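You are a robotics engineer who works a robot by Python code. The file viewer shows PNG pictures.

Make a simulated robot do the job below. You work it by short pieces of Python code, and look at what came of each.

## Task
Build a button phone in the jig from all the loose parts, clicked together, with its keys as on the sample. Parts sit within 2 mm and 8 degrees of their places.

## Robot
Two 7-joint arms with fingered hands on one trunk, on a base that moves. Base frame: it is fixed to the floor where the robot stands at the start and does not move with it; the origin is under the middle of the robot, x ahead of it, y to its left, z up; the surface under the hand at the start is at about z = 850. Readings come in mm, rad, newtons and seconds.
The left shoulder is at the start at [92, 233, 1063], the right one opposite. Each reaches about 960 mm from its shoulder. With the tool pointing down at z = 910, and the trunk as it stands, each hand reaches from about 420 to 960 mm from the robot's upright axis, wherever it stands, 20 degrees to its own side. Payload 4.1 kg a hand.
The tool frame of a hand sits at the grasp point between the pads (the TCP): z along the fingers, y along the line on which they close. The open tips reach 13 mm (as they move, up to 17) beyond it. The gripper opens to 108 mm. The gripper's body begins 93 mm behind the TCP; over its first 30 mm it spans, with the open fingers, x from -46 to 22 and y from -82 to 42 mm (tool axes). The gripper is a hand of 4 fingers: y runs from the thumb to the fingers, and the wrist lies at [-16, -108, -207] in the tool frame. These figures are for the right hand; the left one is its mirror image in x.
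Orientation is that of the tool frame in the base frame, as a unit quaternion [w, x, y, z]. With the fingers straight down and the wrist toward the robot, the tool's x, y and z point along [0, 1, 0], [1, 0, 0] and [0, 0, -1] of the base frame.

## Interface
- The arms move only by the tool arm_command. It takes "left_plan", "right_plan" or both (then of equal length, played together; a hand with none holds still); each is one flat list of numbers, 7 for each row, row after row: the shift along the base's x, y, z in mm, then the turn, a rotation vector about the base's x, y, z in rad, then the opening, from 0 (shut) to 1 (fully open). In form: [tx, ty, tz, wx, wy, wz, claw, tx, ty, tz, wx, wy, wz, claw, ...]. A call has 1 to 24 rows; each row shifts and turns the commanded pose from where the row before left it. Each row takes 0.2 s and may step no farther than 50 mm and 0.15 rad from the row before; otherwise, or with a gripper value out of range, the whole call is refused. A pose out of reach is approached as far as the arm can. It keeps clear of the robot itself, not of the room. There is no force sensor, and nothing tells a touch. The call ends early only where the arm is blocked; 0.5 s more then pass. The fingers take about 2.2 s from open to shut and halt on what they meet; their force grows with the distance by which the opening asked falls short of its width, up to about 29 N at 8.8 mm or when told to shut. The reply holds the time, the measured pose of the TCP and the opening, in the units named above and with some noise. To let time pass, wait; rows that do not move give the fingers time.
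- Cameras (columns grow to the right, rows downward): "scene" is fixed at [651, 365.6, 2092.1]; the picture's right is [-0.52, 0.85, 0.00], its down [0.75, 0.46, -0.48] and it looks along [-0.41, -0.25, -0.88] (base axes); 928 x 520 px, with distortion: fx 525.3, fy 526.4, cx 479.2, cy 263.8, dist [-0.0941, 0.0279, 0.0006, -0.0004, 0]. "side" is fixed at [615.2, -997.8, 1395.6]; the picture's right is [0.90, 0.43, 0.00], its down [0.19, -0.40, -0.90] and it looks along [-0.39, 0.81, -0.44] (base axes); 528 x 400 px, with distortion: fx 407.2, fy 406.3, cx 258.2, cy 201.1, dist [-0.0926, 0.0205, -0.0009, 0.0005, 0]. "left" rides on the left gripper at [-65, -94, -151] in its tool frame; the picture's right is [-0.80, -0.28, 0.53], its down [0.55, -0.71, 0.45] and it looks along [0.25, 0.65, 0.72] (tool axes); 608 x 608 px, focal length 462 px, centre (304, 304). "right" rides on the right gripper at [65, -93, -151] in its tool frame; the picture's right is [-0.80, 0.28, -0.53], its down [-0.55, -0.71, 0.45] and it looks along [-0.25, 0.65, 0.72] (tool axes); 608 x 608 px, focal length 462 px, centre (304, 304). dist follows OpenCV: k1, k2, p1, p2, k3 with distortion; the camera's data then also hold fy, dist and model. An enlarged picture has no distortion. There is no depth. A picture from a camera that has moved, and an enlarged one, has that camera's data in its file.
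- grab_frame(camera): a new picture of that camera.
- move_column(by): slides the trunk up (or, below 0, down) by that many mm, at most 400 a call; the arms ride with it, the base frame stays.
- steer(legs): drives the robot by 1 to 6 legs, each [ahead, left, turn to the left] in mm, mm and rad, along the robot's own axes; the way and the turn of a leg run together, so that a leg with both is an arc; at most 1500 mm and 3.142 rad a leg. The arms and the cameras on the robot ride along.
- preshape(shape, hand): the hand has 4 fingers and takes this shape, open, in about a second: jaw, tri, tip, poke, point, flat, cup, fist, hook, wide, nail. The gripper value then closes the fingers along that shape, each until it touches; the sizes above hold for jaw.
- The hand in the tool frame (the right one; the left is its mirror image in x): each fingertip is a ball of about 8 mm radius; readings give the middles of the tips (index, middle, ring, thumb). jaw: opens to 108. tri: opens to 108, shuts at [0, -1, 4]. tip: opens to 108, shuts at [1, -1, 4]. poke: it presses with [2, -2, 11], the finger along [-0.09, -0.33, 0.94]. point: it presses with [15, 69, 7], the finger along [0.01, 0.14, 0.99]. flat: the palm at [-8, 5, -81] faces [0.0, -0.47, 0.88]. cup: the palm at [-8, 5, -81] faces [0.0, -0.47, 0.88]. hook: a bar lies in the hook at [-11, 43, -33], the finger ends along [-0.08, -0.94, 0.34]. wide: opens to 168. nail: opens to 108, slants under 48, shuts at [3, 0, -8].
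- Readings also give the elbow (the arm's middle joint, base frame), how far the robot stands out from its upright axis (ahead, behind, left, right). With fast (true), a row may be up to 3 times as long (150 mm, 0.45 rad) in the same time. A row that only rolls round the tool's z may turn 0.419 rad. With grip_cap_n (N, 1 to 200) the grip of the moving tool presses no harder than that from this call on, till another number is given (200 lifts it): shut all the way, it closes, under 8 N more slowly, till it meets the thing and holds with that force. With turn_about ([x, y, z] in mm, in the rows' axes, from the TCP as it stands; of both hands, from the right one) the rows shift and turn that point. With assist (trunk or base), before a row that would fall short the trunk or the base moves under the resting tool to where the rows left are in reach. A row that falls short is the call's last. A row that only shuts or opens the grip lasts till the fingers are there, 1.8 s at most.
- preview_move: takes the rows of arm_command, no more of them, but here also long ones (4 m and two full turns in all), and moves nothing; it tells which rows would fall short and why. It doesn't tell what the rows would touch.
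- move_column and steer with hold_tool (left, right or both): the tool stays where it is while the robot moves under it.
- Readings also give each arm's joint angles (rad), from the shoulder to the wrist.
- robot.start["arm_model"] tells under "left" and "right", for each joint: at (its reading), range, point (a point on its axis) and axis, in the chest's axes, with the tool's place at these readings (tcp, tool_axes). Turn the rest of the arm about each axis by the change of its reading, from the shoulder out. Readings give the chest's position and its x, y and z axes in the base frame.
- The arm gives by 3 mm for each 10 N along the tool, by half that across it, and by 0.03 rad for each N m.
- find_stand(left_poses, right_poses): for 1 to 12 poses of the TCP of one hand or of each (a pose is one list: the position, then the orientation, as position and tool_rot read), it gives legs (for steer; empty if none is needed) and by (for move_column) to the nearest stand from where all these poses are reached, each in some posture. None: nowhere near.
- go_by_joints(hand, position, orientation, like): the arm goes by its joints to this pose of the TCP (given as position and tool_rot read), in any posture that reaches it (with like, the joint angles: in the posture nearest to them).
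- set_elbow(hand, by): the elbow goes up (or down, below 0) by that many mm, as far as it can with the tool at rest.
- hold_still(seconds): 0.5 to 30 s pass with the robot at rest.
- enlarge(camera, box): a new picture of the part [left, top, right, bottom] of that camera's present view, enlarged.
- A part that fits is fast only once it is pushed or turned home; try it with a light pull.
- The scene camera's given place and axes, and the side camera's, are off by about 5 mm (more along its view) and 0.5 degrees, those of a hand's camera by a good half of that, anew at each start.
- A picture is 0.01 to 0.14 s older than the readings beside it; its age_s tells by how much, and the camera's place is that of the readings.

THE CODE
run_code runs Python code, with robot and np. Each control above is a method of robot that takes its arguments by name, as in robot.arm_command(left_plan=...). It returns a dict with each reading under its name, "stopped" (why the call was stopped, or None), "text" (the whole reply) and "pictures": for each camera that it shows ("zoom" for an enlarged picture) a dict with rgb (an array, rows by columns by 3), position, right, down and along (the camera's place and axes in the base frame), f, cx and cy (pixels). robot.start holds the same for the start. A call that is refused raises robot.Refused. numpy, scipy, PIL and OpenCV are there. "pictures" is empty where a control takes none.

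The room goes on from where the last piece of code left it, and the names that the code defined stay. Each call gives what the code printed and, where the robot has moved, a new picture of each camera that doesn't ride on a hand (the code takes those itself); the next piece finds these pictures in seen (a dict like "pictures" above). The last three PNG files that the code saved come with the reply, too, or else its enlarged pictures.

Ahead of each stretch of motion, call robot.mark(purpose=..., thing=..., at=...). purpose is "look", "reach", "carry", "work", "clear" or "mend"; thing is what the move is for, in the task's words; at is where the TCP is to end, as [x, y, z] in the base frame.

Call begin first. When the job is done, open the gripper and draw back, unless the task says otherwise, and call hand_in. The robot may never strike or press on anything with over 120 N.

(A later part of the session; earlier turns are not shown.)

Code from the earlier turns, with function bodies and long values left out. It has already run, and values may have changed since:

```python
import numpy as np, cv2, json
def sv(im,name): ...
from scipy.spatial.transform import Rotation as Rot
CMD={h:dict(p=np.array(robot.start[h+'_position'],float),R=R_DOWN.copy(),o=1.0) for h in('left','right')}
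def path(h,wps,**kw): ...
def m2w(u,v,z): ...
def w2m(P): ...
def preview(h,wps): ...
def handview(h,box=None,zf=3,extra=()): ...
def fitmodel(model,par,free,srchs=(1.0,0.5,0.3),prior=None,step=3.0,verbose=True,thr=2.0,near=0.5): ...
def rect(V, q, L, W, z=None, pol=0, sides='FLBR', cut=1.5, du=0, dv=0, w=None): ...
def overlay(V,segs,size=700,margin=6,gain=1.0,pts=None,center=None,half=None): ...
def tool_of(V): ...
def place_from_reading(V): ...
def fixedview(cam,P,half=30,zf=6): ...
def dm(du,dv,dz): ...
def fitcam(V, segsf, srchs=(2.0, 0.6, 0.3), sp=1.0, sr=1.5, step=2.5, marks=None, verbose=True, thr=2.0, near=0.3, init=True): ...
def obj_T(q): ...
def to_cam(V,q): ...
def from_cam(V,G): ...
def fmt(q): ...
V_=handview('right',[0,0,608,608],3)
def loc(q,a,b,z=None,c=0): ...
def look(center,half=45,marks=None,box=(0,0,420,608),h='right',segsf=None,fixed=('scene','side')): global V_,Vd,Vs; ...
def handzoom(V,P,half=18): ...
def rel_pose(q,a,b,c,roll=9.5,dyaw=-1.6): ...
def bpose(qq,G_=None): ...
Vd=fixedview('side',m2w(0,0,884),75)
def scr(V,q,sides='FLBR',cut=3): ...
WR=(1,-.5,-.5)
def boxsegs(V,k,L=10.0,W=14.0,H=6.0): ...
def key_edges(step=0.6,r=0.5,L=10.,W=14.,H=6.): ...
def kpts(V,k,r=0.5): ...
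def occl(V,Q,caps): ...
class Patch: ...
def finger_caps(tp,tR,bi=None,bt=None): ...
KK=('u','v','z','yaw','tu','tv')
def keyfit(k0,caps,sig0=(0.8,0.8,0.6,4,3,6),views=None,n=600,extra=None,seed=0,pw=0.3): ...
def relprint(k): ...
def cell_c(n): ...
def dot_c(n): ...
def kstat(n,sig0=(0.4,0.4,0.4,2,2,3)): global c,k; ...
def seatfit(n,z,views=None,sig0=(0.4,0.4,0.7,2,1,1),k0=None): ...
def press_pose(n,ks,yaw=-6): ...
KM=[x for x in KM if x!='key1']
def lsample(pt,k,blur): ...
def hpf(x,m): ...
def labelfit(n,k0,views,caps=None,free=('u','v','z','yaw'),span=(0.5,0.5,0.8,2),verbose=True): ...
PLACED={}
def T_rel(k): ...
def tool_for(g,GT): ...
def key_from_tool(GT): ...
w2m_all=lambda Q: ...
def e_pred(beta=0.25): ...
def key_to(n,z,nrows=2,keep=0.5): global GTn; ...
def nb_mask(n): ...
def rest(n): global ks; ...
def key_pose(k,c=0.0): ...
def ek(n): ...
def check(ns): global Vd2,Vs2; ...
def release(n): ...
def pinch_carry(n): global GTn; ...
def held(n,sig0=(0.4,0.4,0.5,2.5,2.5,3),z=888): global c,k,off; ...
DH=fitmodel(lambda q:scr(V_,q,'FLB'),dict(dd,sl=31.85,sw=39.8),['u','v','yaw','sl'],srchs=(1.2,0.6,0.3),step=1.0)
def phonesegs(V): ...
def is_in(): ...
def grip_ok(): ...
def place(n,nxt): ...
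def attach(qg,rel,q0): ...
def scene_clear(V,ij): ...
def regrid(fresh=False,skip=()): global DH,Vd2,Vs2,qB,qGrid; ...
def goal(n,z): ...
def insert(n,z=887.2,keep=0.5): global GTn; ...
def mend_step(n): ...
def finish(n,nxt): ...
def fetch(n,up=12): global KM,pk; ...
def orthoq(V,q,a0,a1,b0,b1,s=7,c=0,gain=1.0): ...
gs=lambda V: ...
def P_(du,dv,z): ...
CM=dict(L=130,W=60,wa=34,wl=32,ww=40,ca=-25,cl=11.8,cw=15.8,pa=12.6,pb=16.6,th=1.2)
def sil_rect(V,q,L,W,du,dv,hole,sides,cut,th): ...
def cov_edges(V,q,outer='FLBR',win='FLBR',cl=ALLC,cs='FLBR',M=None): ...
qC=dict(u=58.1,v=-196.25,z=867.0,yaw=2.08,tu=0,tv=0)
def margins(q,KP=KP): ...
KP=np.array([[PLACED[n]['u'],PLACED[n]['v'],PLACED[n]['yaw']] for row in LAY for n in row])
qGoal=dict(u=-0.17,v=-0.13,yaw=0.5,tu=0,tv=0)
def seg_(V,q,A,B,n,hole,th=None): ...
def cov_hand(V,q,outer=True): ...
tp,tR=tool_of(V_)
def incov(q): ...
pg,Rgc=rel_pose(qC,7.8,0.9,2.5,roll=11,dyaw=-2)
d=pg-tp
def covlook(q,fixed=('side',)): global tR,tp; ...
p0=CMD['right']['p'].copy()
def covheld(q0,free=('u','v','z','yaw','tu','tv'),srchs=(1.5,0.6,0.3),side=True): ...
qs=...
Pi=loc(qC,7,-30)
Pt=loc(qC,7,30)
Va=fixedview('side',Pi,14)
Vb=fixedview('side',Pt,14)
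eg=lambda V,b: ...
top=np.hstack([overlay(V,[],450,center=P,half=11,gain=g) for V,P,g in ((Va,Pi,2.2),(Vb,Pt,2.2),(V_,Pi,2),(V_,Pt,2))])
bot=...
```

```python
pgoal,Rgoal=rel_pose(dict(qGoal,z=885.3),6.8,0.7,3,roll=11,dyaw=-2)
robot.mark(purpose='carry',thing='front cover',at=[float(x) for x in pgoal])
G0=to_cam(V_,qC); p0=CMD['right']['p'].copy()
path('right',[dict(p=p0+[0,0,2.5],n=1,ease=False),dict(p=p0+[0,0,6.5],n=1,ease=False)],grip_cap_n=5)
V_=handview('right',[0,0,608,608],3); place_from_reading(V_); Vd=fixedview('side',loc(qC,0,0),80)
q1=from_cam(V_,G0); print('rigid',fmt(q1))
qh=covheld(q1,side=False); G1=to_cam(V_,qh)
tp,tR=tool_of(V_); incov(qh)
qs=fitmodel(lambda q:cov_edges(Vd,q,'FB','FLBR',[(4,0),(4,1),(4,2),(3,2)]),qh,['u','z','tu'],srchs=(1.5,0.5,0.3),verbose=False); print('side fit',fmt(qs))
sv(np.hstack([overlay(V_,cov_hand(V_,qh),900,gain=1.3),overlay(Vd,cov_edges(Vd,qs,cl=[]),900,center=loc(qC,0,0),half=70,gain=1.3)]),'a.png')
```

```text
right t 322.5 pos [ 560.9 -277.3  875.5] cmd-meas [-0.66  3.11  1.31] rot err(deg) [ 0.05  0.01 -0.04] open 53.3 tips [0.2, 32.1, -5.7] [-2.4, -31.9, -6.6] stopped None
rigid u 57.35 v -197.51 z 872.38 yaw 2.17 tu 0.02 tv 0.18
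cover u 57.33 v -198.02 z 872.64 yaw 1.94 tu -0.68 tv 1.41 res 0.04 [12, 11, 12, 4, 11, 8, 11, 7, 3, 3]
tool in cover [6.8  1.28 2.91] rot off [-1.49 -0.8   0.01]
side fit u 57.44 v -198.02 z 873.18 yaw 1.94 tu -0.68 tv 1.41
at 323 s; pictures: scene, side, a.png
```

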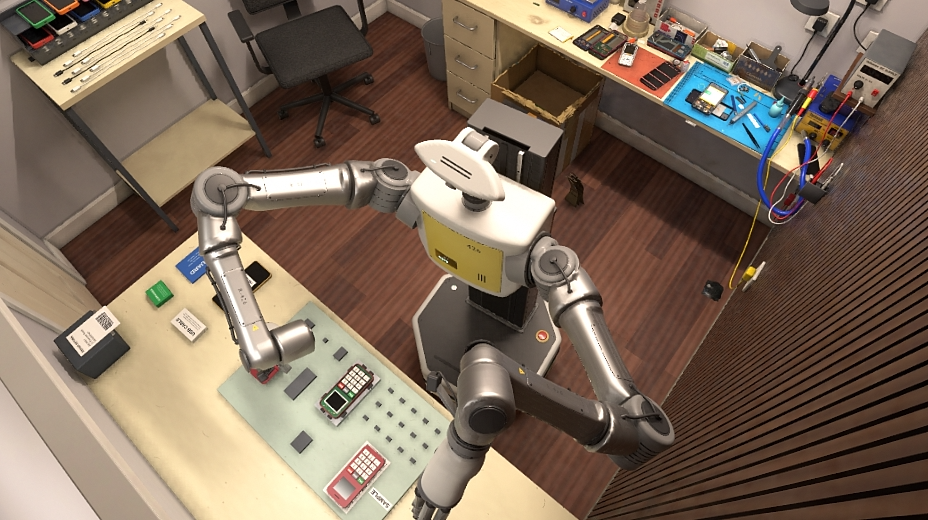

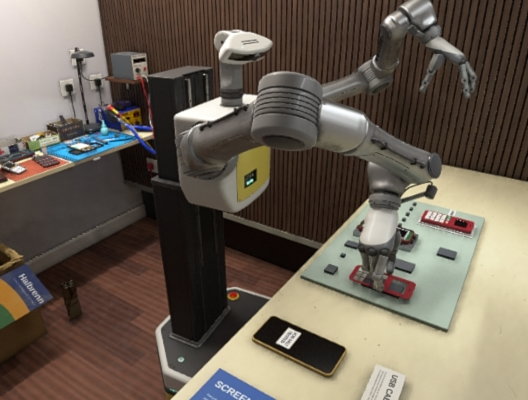

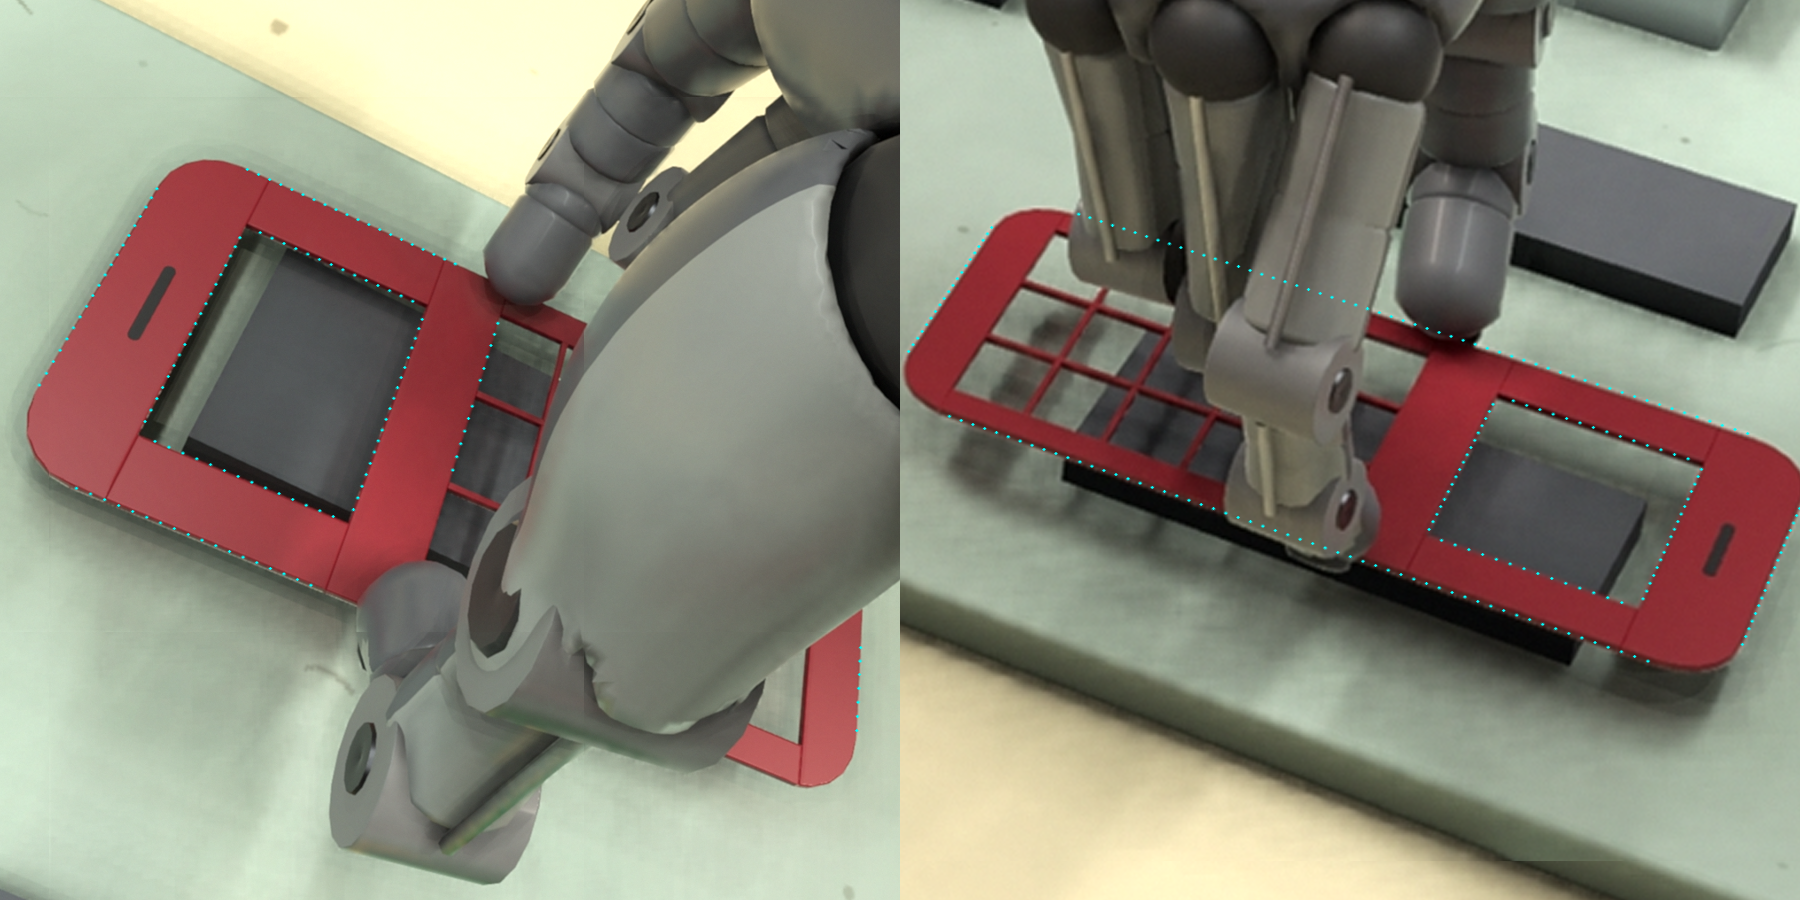

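```python
G=G1
w_h=bpose(dict(qGoal,z=891.0)); p0=CMD['right']['p'].copy()
up=p0.copy(); up[2]=w_h['p'][2]+5
print(w2m(w_h['p']))
preview('right',[(up,CMD['right']['R']),(w_h['p'],w_h['R'])])
path('right',[dict(p=p0+dm(-1,3,9),n=1,ease=False),dict(p=up+dm(-6,22,0),n=2,ease=False),dict(p=w_h['p']+dm(2,-6,4),R=w_h['R'],n=7),dict(p=w_h['p'],n=2)],grip_cap_n=5)
V_=handview('right',[0,0,608,608],3); place_from_reading(V_); Vd=fixedview('side',m2w(0,0,886),80)
q1=from_cam(V_,G); print('rigid',fmt(q1))
sv(np.hstack([overlay(V_,cov_hand(V_,q1)+scr(V_,DH),900,gain=1.3),overlay(Vd,cov_edges(Vd,q1,cl=[]),900,center=m2w(0,0,886),half=75,gain=1.3)]),'a.png')
```

```text
[  5.52   4.19 895.22]
right -> every row is in reach
right fingertips at the last pose, as now bent (base frame): [[526.0, -105.0, 900.0], [511.0, -66.0, 952.0], [494.0, -60.0, 956.0], [535.0, -41.0, 900.0]] 

right t 325.5 pos [533.1 -72.8 894.7] cmd-meas [-0.97  2.66  0.52] rot err(deg) [-0.14 -0.12 -0.2 ] open 53.3 tips [0.2, 32.1, -5.7] [-2.4, -31.9, -6.6] stopped None
rigid u 0.07 v 0.35 z 891.80 yaw 0.66 tu -0.15 tv 0.17
at 325 s; pictures: scene, side, a.png
```

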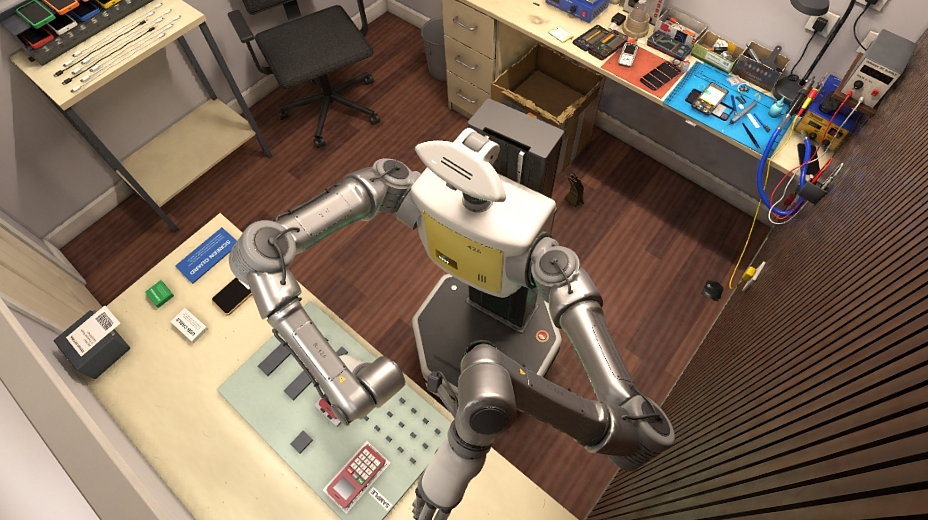

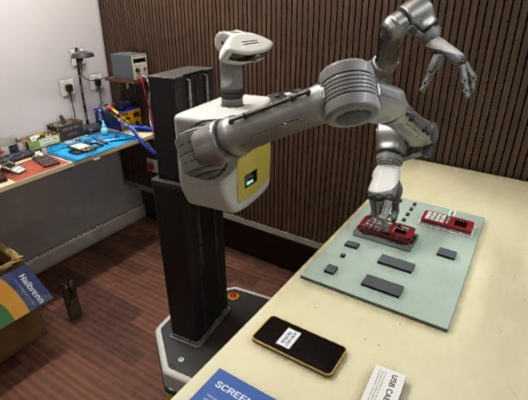

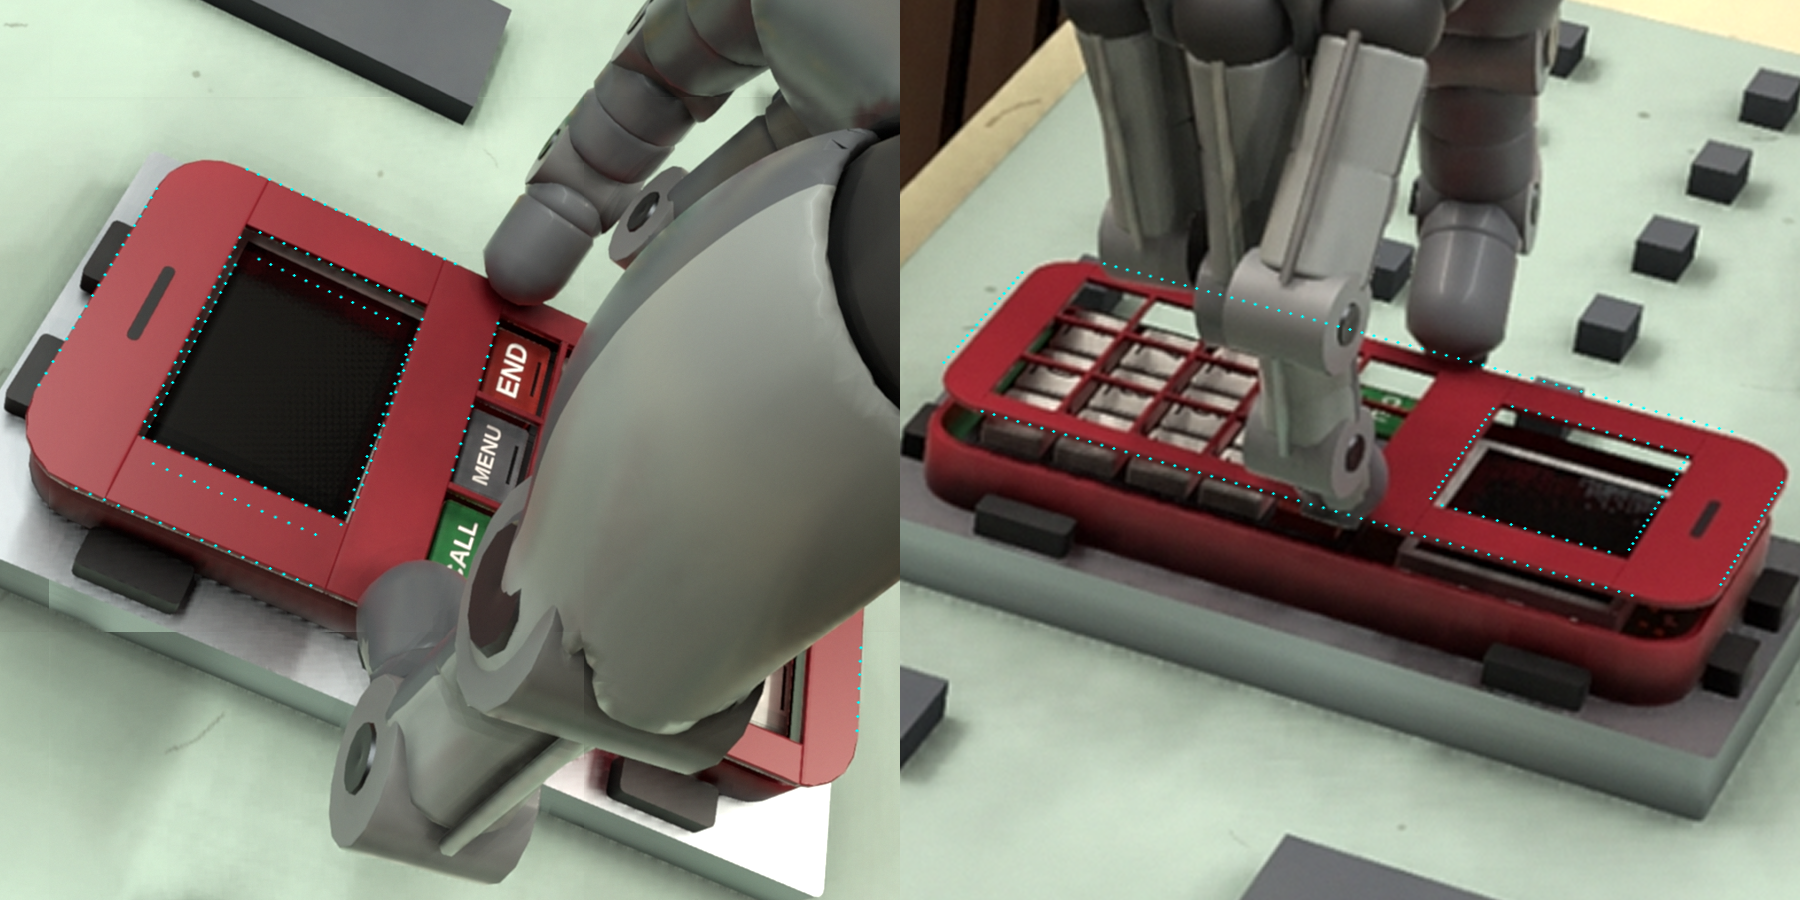

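```python
print(KM)
fitcam(V_,lambda V:scr(V,DH,'R'),marks=KM,srchs=(3,1,0.5),verbose=True)
qh=covheld(from_cam(V_,G),side=False); G=to_cam(V_,qh)
handzoom(V_,loc(PLACED['MENU'],0,0),26)
for n in ('END','MENU'):
    kl=labelfit(n,{a:PLACED[n][a] for a in KK},(V_,),None,free=('u','v'),span=(0.5,0.5),verbose=False); print(n,'seen - known %.2f %.2f'%(kl['u']-PLACED[n]['u'],kl['v']-PLACED[n]['v']),kl['ncc'])
Vs=fixedview('scene',m2w(30,0,890),55)
sv(np.hstack([overlay(Vs,cov_edges(Vs,qh,cl=[]),900,center=m2w(30,0,890),half=55,gain=1.3),overlay(Vd,cov_edges(Vd,qh),900,center=m2w(0,0,886),half=75,gain=1.3)]),'a.png')
sv(overlay(V_,cov_edges(V_,qh,'','',[(0,0),(0,1),(0,2)])+[s for n in ('CALL','MENU','END') for s in rect(V_,PLACED[n],10,14)],900,center=loc(PLACED['MENU'],0,0),half=28,gain=1.5),'b.png')
```

```text
['mat0', 'mat1', 'mat2', 'mat3', 'mat4', 'mat5', 'mat6', 'mat7', 'mat8', 'mat9', 'mat10', 'mat11', 'mat12', 'mat13', 'mat14', 'mat15', 'tab0', 'tab1', 'tab2', 'tab3', 'tab4', 'tab5', 'tab6', 'tab7', 'tab8', 'tab9', 'tab10']
true-read [ 0.57  1.18 -1.72 -0.98 -2.   -2.06] tool(m) [  7.26   2.95 892.98] | edges 10:-0.04 | marks mat1:0.16 mat7:0.04 mat10:0.19 tab9:0.03 tab10:0.03
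cover u 0.54 v 1.60 z 890.23 yaw 0.55 tu -0.20 tv 0.38 res 0.05 [12, 11, 12, 4, 11, 8, 11, 2, 3, 3]
END seen - known 0.07 0.26 [0.84]
MENU seen - known 0.09 0.27 [0.81]
at 325 s; pictures: a.png, b.png
```

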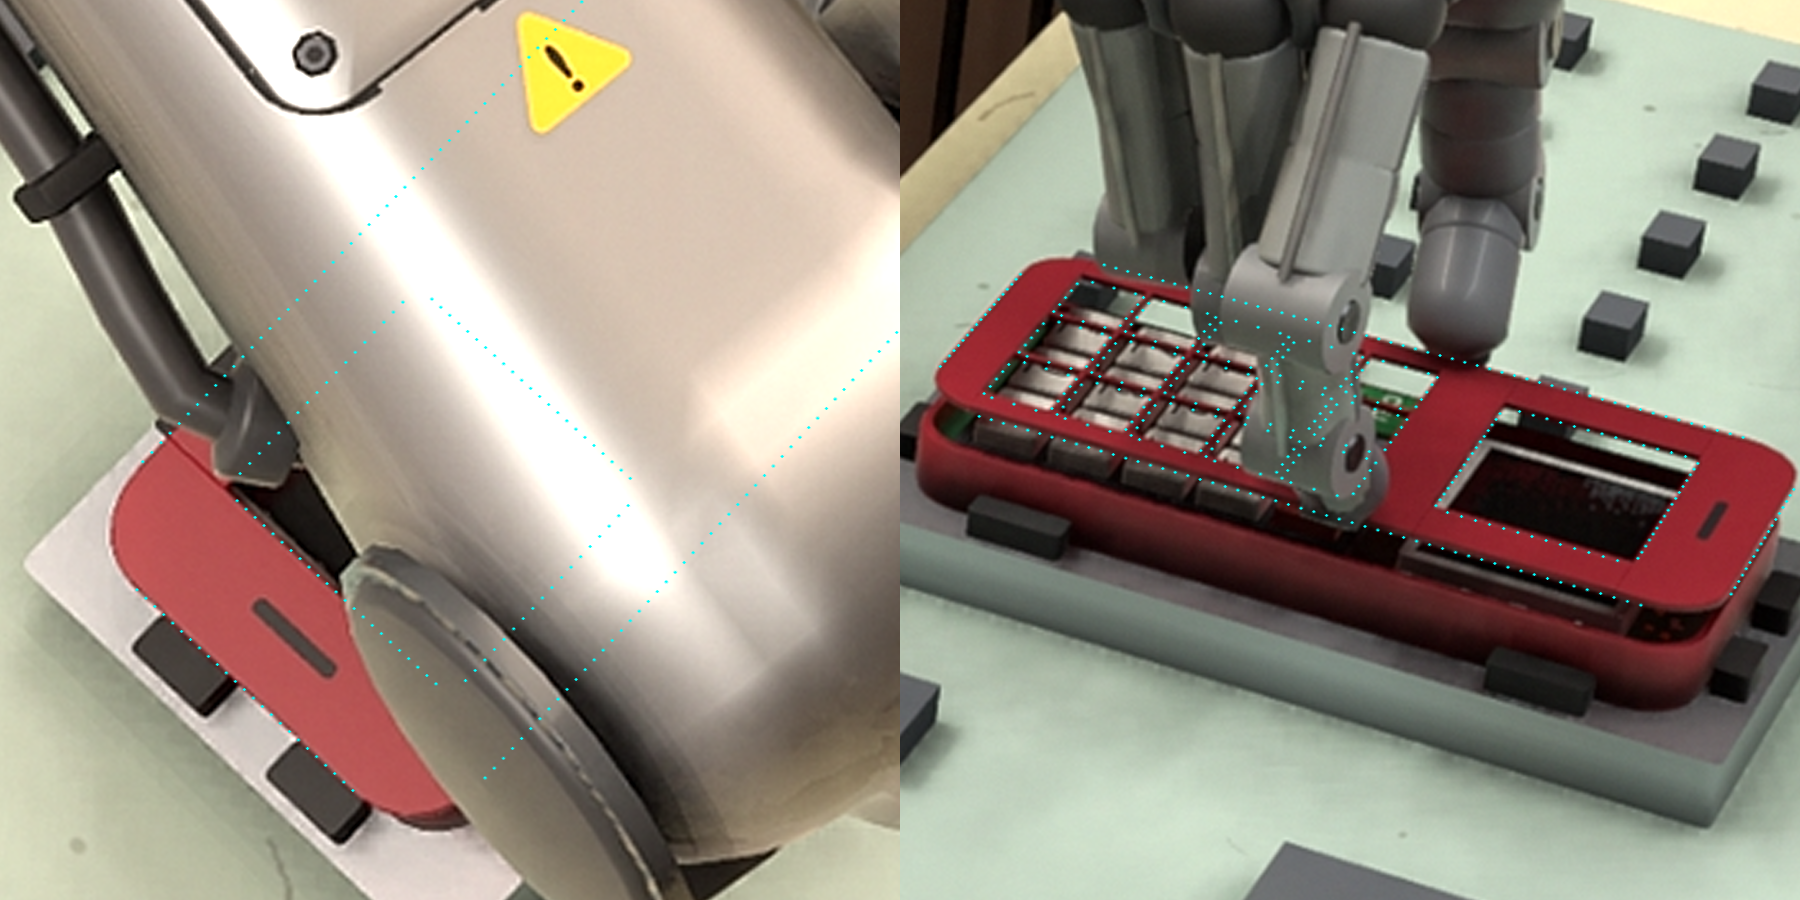

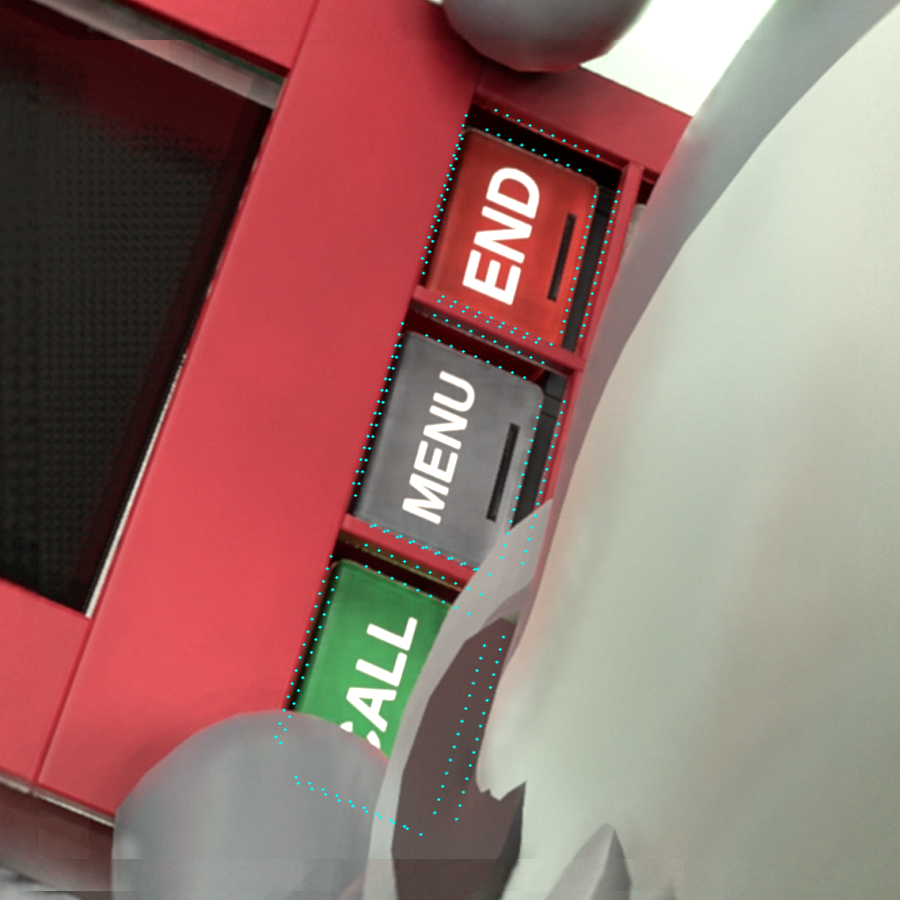

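```python
def cov_side(V,q): return sil_rect(V,q,130,60,0,0,False,'B',11,CM['th'])+sil_rect(V,q,32,40,34,0,True,'FLBR',2.5,CM['th'])+[seg_(V,q,(54,30),(35,30),(0,1),0)]+[s for i,j in ((4,1),(4,2),(3,1),(3,2)) for s in sil_rect(V,q,11.6,15.6,-25+12.6*(2-i),16.6*(1-j),True,'BR',2,CM['th'])]
def cov_hand2(V,q):
    S=[seg_(V,q,(65,-19),(65,19),(1,0),0),seg_(V,q,(16,-30),(54,-30),(0,-1),0),seg_(V,q,(-65,19),(-65,6),(-1,0),0)]+sil_rect(V,q,32,40,34,0,True,'FLB',2.5,CM['th'])
    return S
def cstat(fresh=True):
    global V_,Vd,qh,qr,tp,tR
    if fresh:
        V_=handview('right',[0,0,608,608],3); Vd=fixedview('side',m2w(0,0,886),80); fitcam(V_,lambda V:[],marks=KM,srchs=(3,1,0.5),verbose=True); handzoom(V_,loc(PLACED['MENU'],0,0),26)
    dd=[]
    for n in ('END','MENU'):
        kl=labelfit(n,{a:PLACED[n][a] for a in KK},(V_,),None,free=('u','v'),span=(0.5,0.5),verbose=False); dd.append([kl['u']-PLACED[n]['u'],kl['v']-PLACED[n]['v']]); print(n,'seen - known',np.round(dd[-1],2),kl['ncc'])
    dd=np.mean(dd,0); V_.p=V_.p-dm(dd[0],dd[1],0); tp,tR=tool_of(V_)
    qr=from_cam(V_,G); print('rigid',fmt(qr))
    qa=fitmodel(lambda q:cov_hand2(V_,q),qr,['u','v','z','yaw','tu','tv'],srchs=(1,0.5,0.3),verbose=False,prior=dict(z=0.5,tv=1,tu=1)); print('hand ',fmt(qa))
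    qh=fitmodel(lambda q:cov_hand2(V_,q)+cov_side(Vd,q),qa,['u','v','z','yaw','tu','tv'],srchs=(1,0.5,0.3),verbose=False); print('joint',fmt(qh),' '.join('%.2f'%np.median(e) if len(e) else '-' for e in qh['_res']))
    print('margins',margins(qh,KP).min(0),'true-cmd',w2m(tp)-w2m(V_.cmd['p']))
    sv(np.hstack([overlay(V_,[],800,center=loc(PLACED['MENU'],0,0),half=28,gain=1.5),overlay(Vd,cov_side(Vd,qh),800,center=m2w(-35,-5,886),half=38,gain=1.6)]),'a.png')
cstat(False)
G=to_cam(V_,qh)
w=bpose(dict(qGoal,z=887.5)); print('step',w2m(w['p'])-w2m(CMD['right']['p']))
path('right',[dict(p=w['p']+[0,0,1.2],R=w['R'],n=1),dict(p=w['p'],n=1)],grip_cap_n=5)
cstat()
```

```text
END seen - known [0.07 0.26] [0.84]
MENU seen - known [0.09 0.27] [0.81]
rigid u 0.46 v 1.34 z 890.23 yaw 0.55 tu -0.20 tv 0.38
hand  u 0.48 v 1.31 z 890.17 yaw 0.57 tu -0.30 tv 0.22
joint u 0.43 v 1.89 z 890.59 yaw 0.30 tu 0.06 tv 0.19 0.07 0.06 -0.01 0.03 0.12 0.17 0.05 -0.00 0.01 -0.04 0.01 - - - - 0.10 -0.06 - -0.02 0.08
margins [ 0.93 -0.23  2.46 -1.74] true-cmd [ 1.66 -1.5  -2.24]
step [-0.6  -1.99 -3.1 ]
right t 326.1 pos [531.5 -74.7 890.7] cmd-meas [-0.25  2.68  1.42] rot err(deg) [-0.33 -0.04  0.  ] open 53.3 tips [0.2, 32.1, -5.7] [-2.4, -31.9, -6.6] stopped None
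true-read [-0.18  0.72 -0.15 -0.12 -1.85 -1.58] tool(m) [  5.27   0.27 890.55] | edges  | marks mat1:0.06 mat7:0.13 mat10:0.03 tab9:0.04 tab10:0.04
END seen - known [ 0.04 -0.01] [0.85]
MENU seen - known [0.05 0.02] [0.79]
rigid u -1.52 v -0.53 z 888.16 yaw 0.33 tu 0.04 tv 0.24
hand  u -1.53 v -0.98 z 887.89 yaw 0.63 tu -0.10 tv 0.39
joint u -1.53 v -0.80 z 887.98 yaw 0.49 tu 0.04 tv 0.46 -0.11 0.01 -0.05 0.04 0.01 0.03 0.08 0.05 0.00 -0.01 -0.01 - - - - 0.11 0.06 - -0.04 0.10
margins [-0.97  1.78 -0.23  1.12] true-cmd [ 0.31 -1.93 -1.57]
at 326 s; pictures: scene, side, a.png
```

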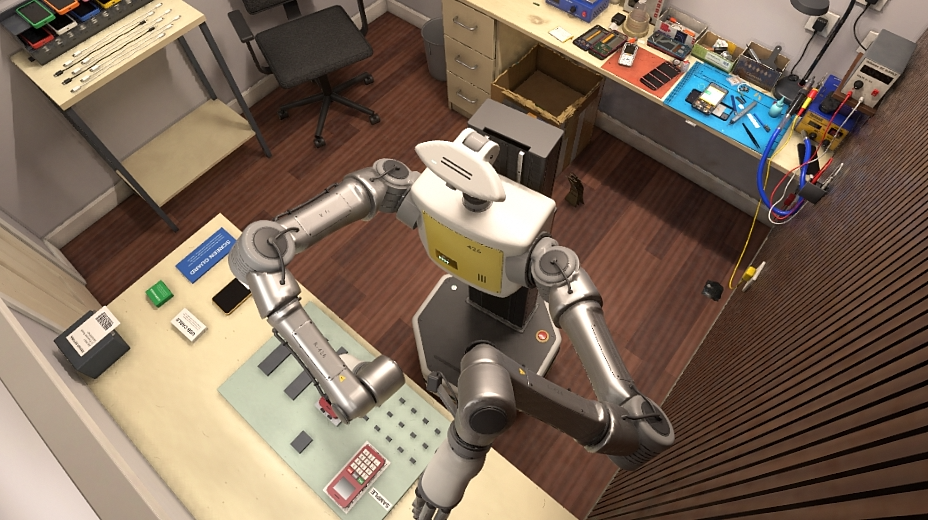

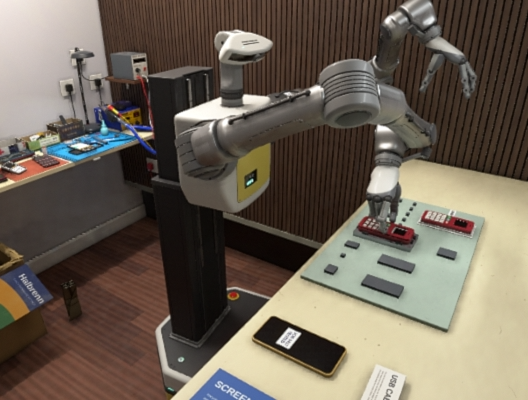

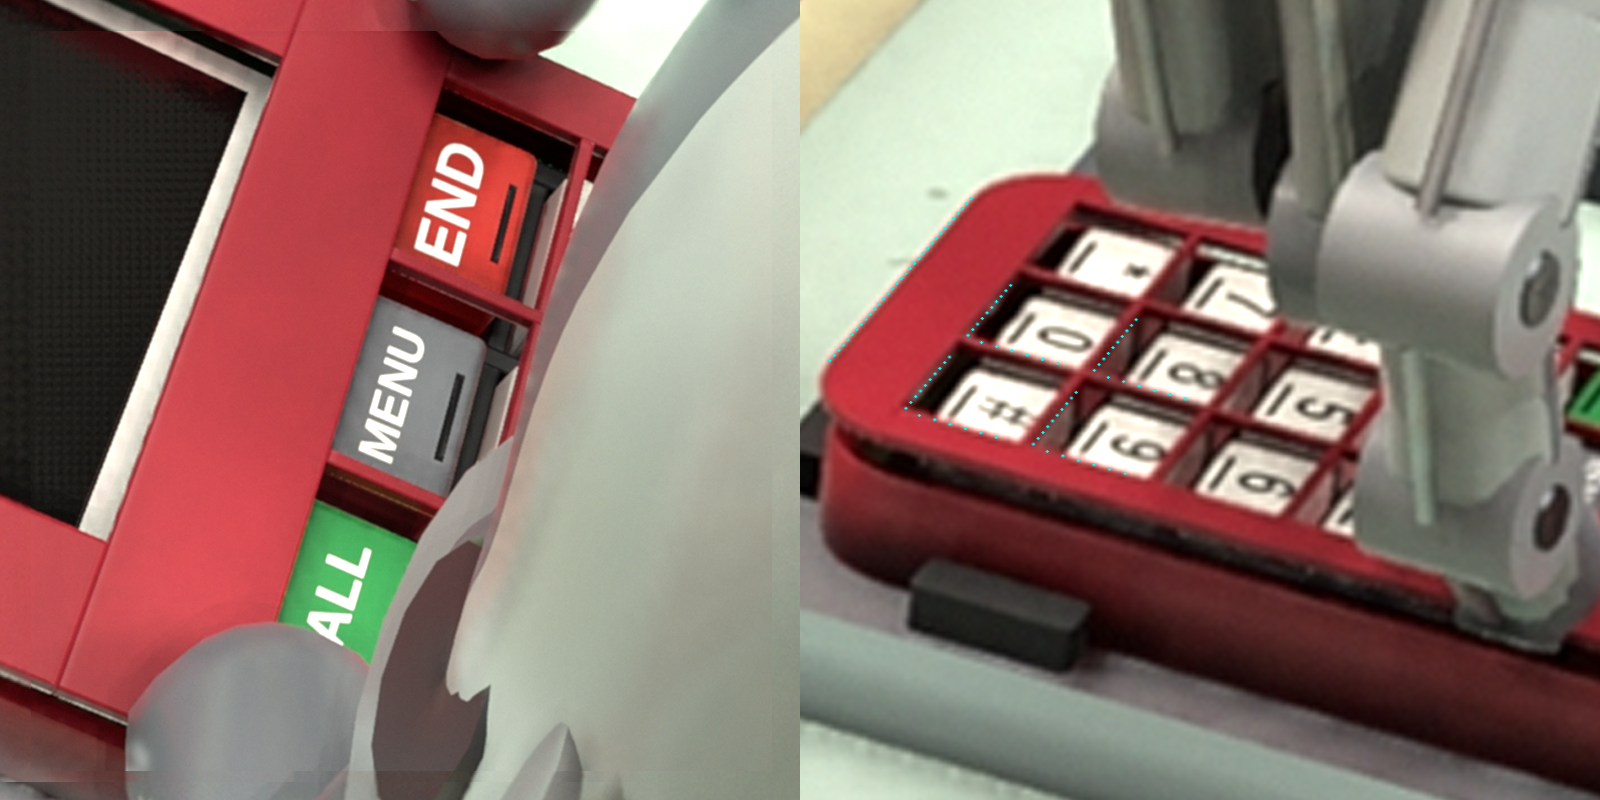

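```python
G=to_cam(V_,qh)
p0=CMD['right']['p'].copy(); w=bpose(dict(qGoal,z=887.0)); d=w2m(w['p'])-w2m(p0); print('step',d)
path('right',[dict(p=p0+dm(d[0]*0.95,d[1],d[2]),R=w['R'],n=1)],grip_cap_n=5)
cstat()
```

```text
step [ 1.37  0.69 -0.99]
right t 326.7 pos [531.6 -74.2 890. ] cmd-meas [1.03 2.68 1.13] rot err(deg) [ 0.01 -0.12  0.1 ] open 53.3 tips [0.2, 32.1, -5.7] [-2.4, -31.9, -6.6] stopped None
true-read [ 1.82  0.83 -0.59  0.34 -0.19 -0.36] tool(m) [  7.27   1.18 889.41] | edges  | marks mat1:0.02 mat7:0.07 mat10:0.02 tab9:0.04 tab10:0.02
END seen - known [0.22 0.06] [0.87]
MENU seen - known [0.23 0.08] [0.83]
rigid u 0.28 v 0.02 z 886.88 yaw 0.47 tu -0.13 tv -0.33
hand  u 0.31 v -0.30 z 886.62 yaw 0.47 tu -0.26 tv -0.57
joint u 0.29 v -0.00 z 886.92 yaw 0.47 tu 0.03 tv -0.42 0.06 0.02 0.01 0.05 0.05 0.08 0.08 -0.03 - -0.03 0.03 - - - - 0.07 -0.01 - 0.04 -0.00
margins [ 0.86 -0.06  0.55  0.32] true-cmd [ 0.83 -1.78 -1.72]
at 327 s; pictures: scene, side, a.png
```

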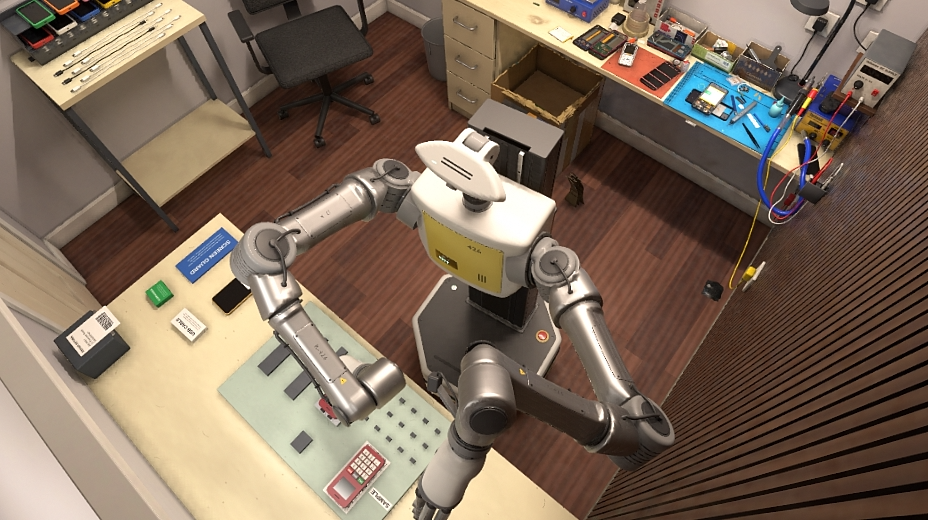

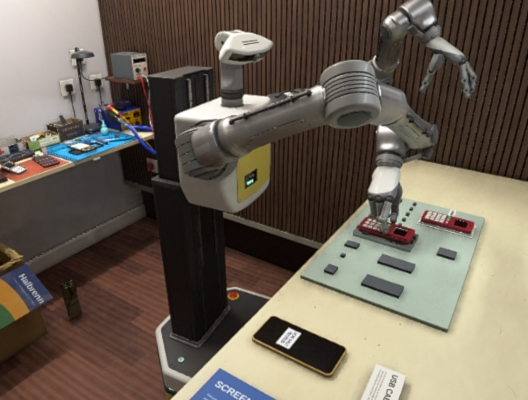

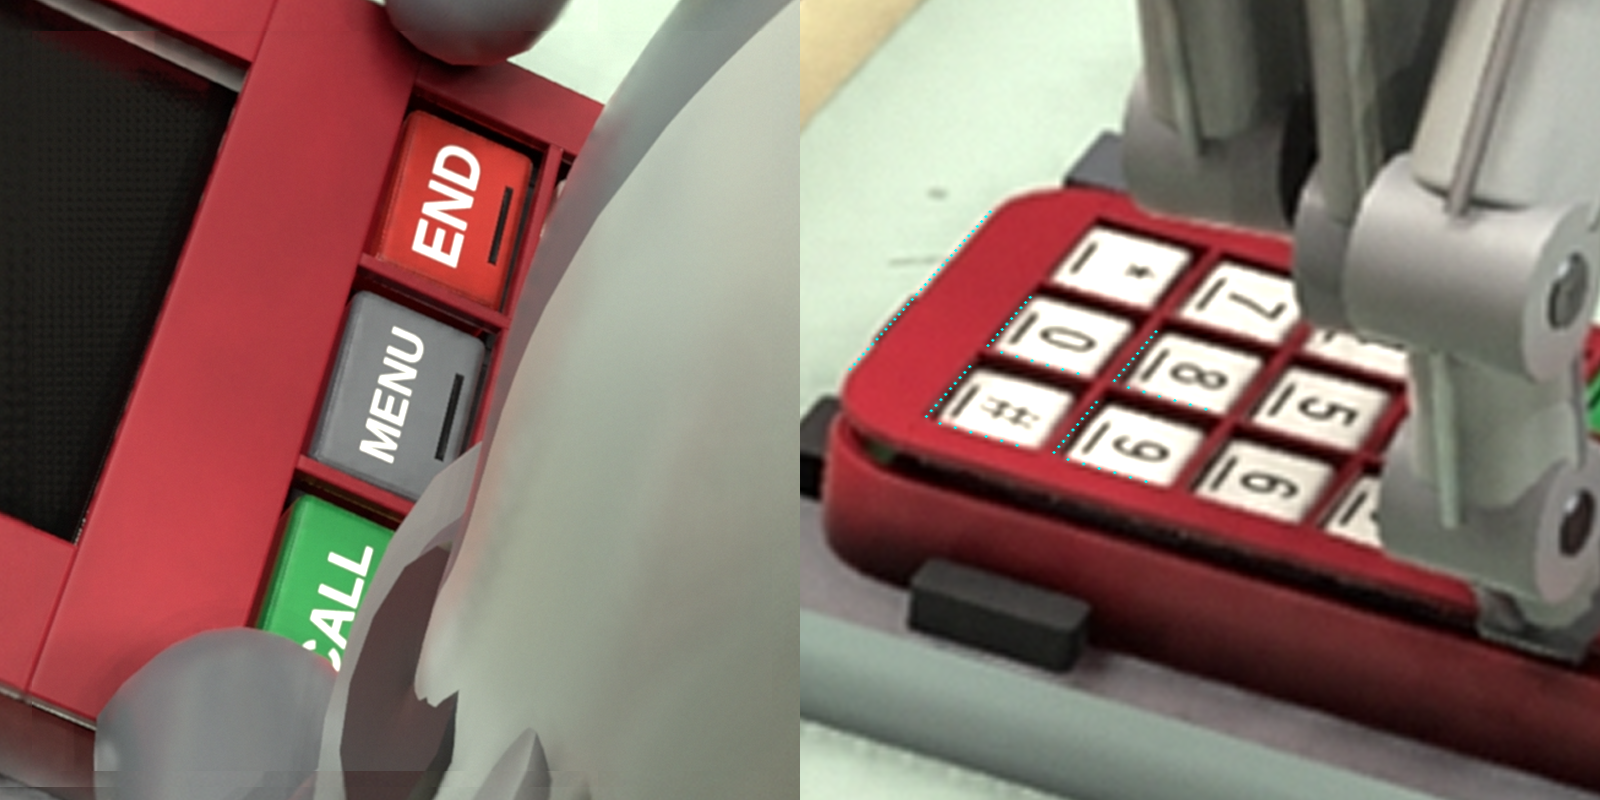

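```python
G=to_cam(V_,qh)
p0=CMD['right']['p'].copy()
path('right',[dict(p=p0+dm(-0.28,-0.08,-0.5),n=1),dict(p=p0+dm(-0.28,-0.08,-1.9),n=1)],grip_cap_n=5)
cstat()
```

```text
right t 327.4 pos [533.9 -73.8 888.4] cmd-meas [-1.56  2.24  0.83] rot err(deg) [-0.09  0.    0.08] open 52.9 tips [0.2, 32.1, -5.7] [-2.4, -31.9, -6.6] stopped None
true-read [-0.79  0.52 -0.49 -1.2   0.72 -0.76] tool(m) [  6.95   1.22 887.91] | edges  | marks mat1:0.04 mat7:0.05 mat10:0.03 tab9:0.04 tab10:0.01
END seen - known [0.34 0.13] [0.88]
MENU seen - known [0.36 0.15] [0.84]
rigid u -0.15 v -0.03 z 885.41 yaw 0.47 tu 0.09 tv -0.39
hand  u -0.17 v -0.46 z 885.35 yaw 0.56 tu -0.14 tv -0.18
joint u -0.11 v -0.18 z 885.61 yaw 0.43 tu -0.06 tv -0.09 0.12 -0.01 0.03 0.09 0.04 -0.05 0.09 -0.11 -0.02 0.05 0.04 - - - -0.15 0.08 0.12 - 0.11 0.02
margins [0.44 0.34 0.38 0.46] true-cmd [ 0.66 -1.73 -1.32]
at 327 s; pictures: scene, side, a.png
```

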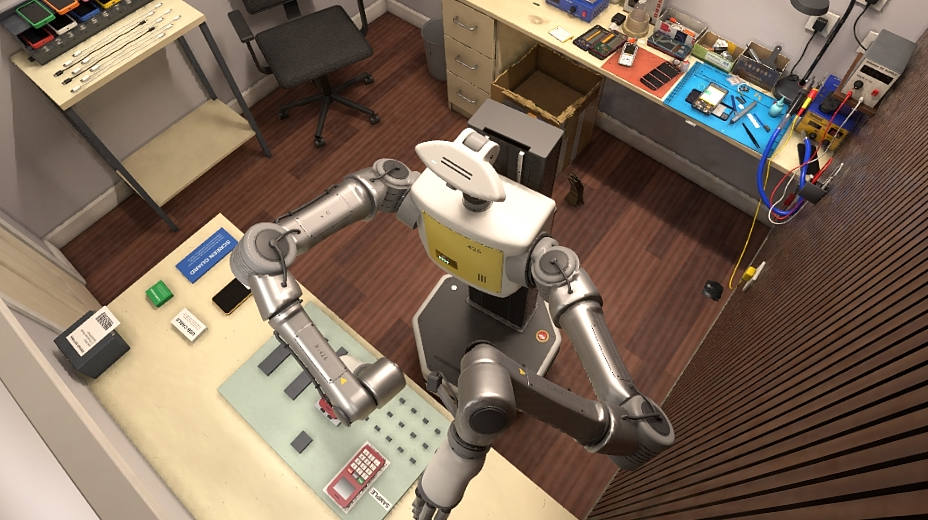

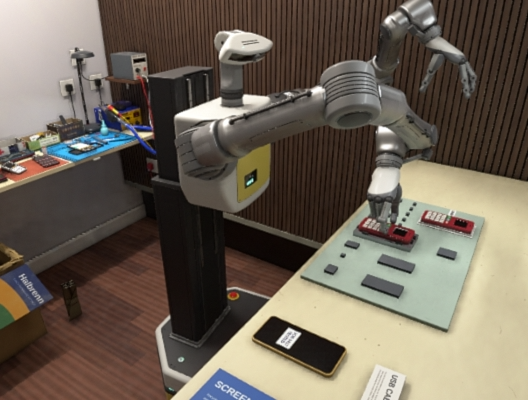

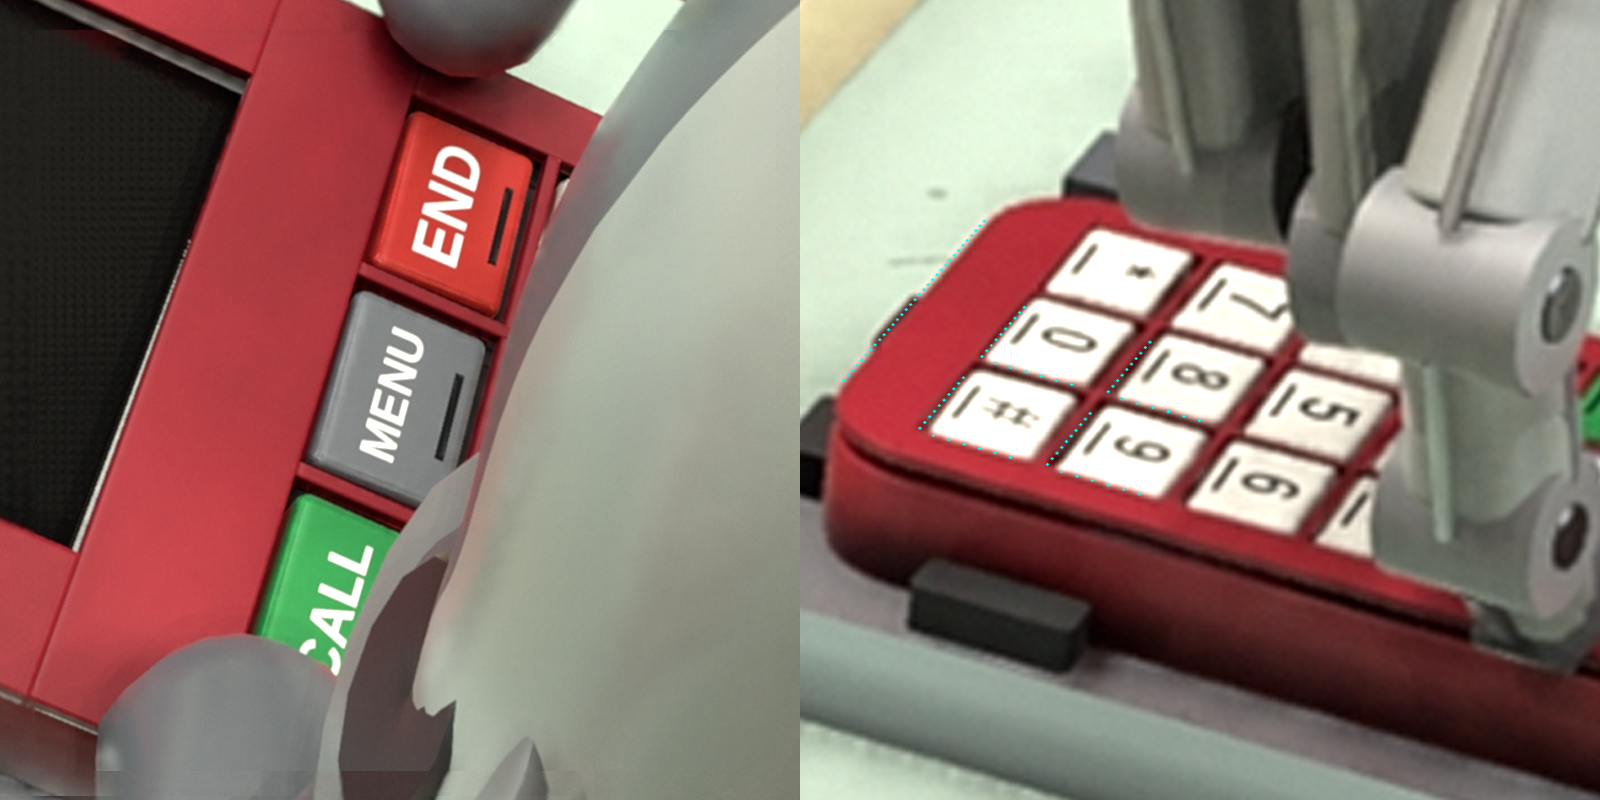

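```python
p0=CMD['right']['p'].copy(); err=tp-V_.cmd['p']
pp_,Rp_=rel_pose(dict(qGoal,z=885.3),10.5,0.5,6.5,roll=11.5,dyaw=-2); pc=pp_-err
robot.mark(purpose='clear',thing='front cover',at=[float(x) for x in pp_])
path('right',[dict(p=p0+[0,0,0.2],o=57/108,n=1,olin=False),dict(n=1),dict(p=p0+[0,0,7.5],n=1,ease=False),dict(p=pc+[0,0,3.5],R=Rp_,o=28/108,n=2),dict(p=pc,n=2)],grip_cap_n=200)
def cstat2(q0):
    global V_,Vd,qh,tp,tR
    V_=handview('right',[0,0,608,608],3); Vd=fixedview('side',m2w(0,0,884),80); fitcam(V_,lambda V:[],marks=KM,srchs=(3,1,0.5),verbose=False); tp,tR=tool_of(V_)
    qh=fitmodel(lambda q:cov_hand2(V_,q)+cov_side(Vd,q),q0,['u','v','z','yaw','tu','tv'],srchs=(1.5,0.6,0.3),verbose=False); print('joint',fmt(qh),' '.join('%.2f'%np.median(e) if len(e) else '-' for e in qh['_res']))
    print('tool',w2m(tp),'true-cmd',w2m(tp)-w2m(V_.cmd['p']))
    sv(np.hstack([overlay(V_,cov_hand2(V_,qh),900,gain=1.3),overlay(Vd,[],900,center=m2w(0,0,884),half=75,gain=1.5)]),'a.png')
cstat2(dict(qGoal,z=885.2))
```

```text
right t 329.3 pos [536.3 -75.1 891. ] cmd-meas [-0.36  2.38  2.12] rot err(deg) [ 0.51 -0.15 -0.13] open 28.6 tips [0.9, 20.8, -7.9] [-0.2, -22.2, -8.7] stopped None
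joint u 0.15 v -0.06 z 885.49 yaw 0.36 tu 0.34 tv 0.52 -0.06 0.05 0.08 -0.05 0.03 0.08 0.00 0.08 0.01 -0.09 -0.00 - - - - 0.01 -0.07 - -0.05 -0.01
tool [ 10.49   0.52 891.27] true-cmd [ 0.83 -1.67 -1.85]
at 329 s; pictures: scene, side, a.png
```

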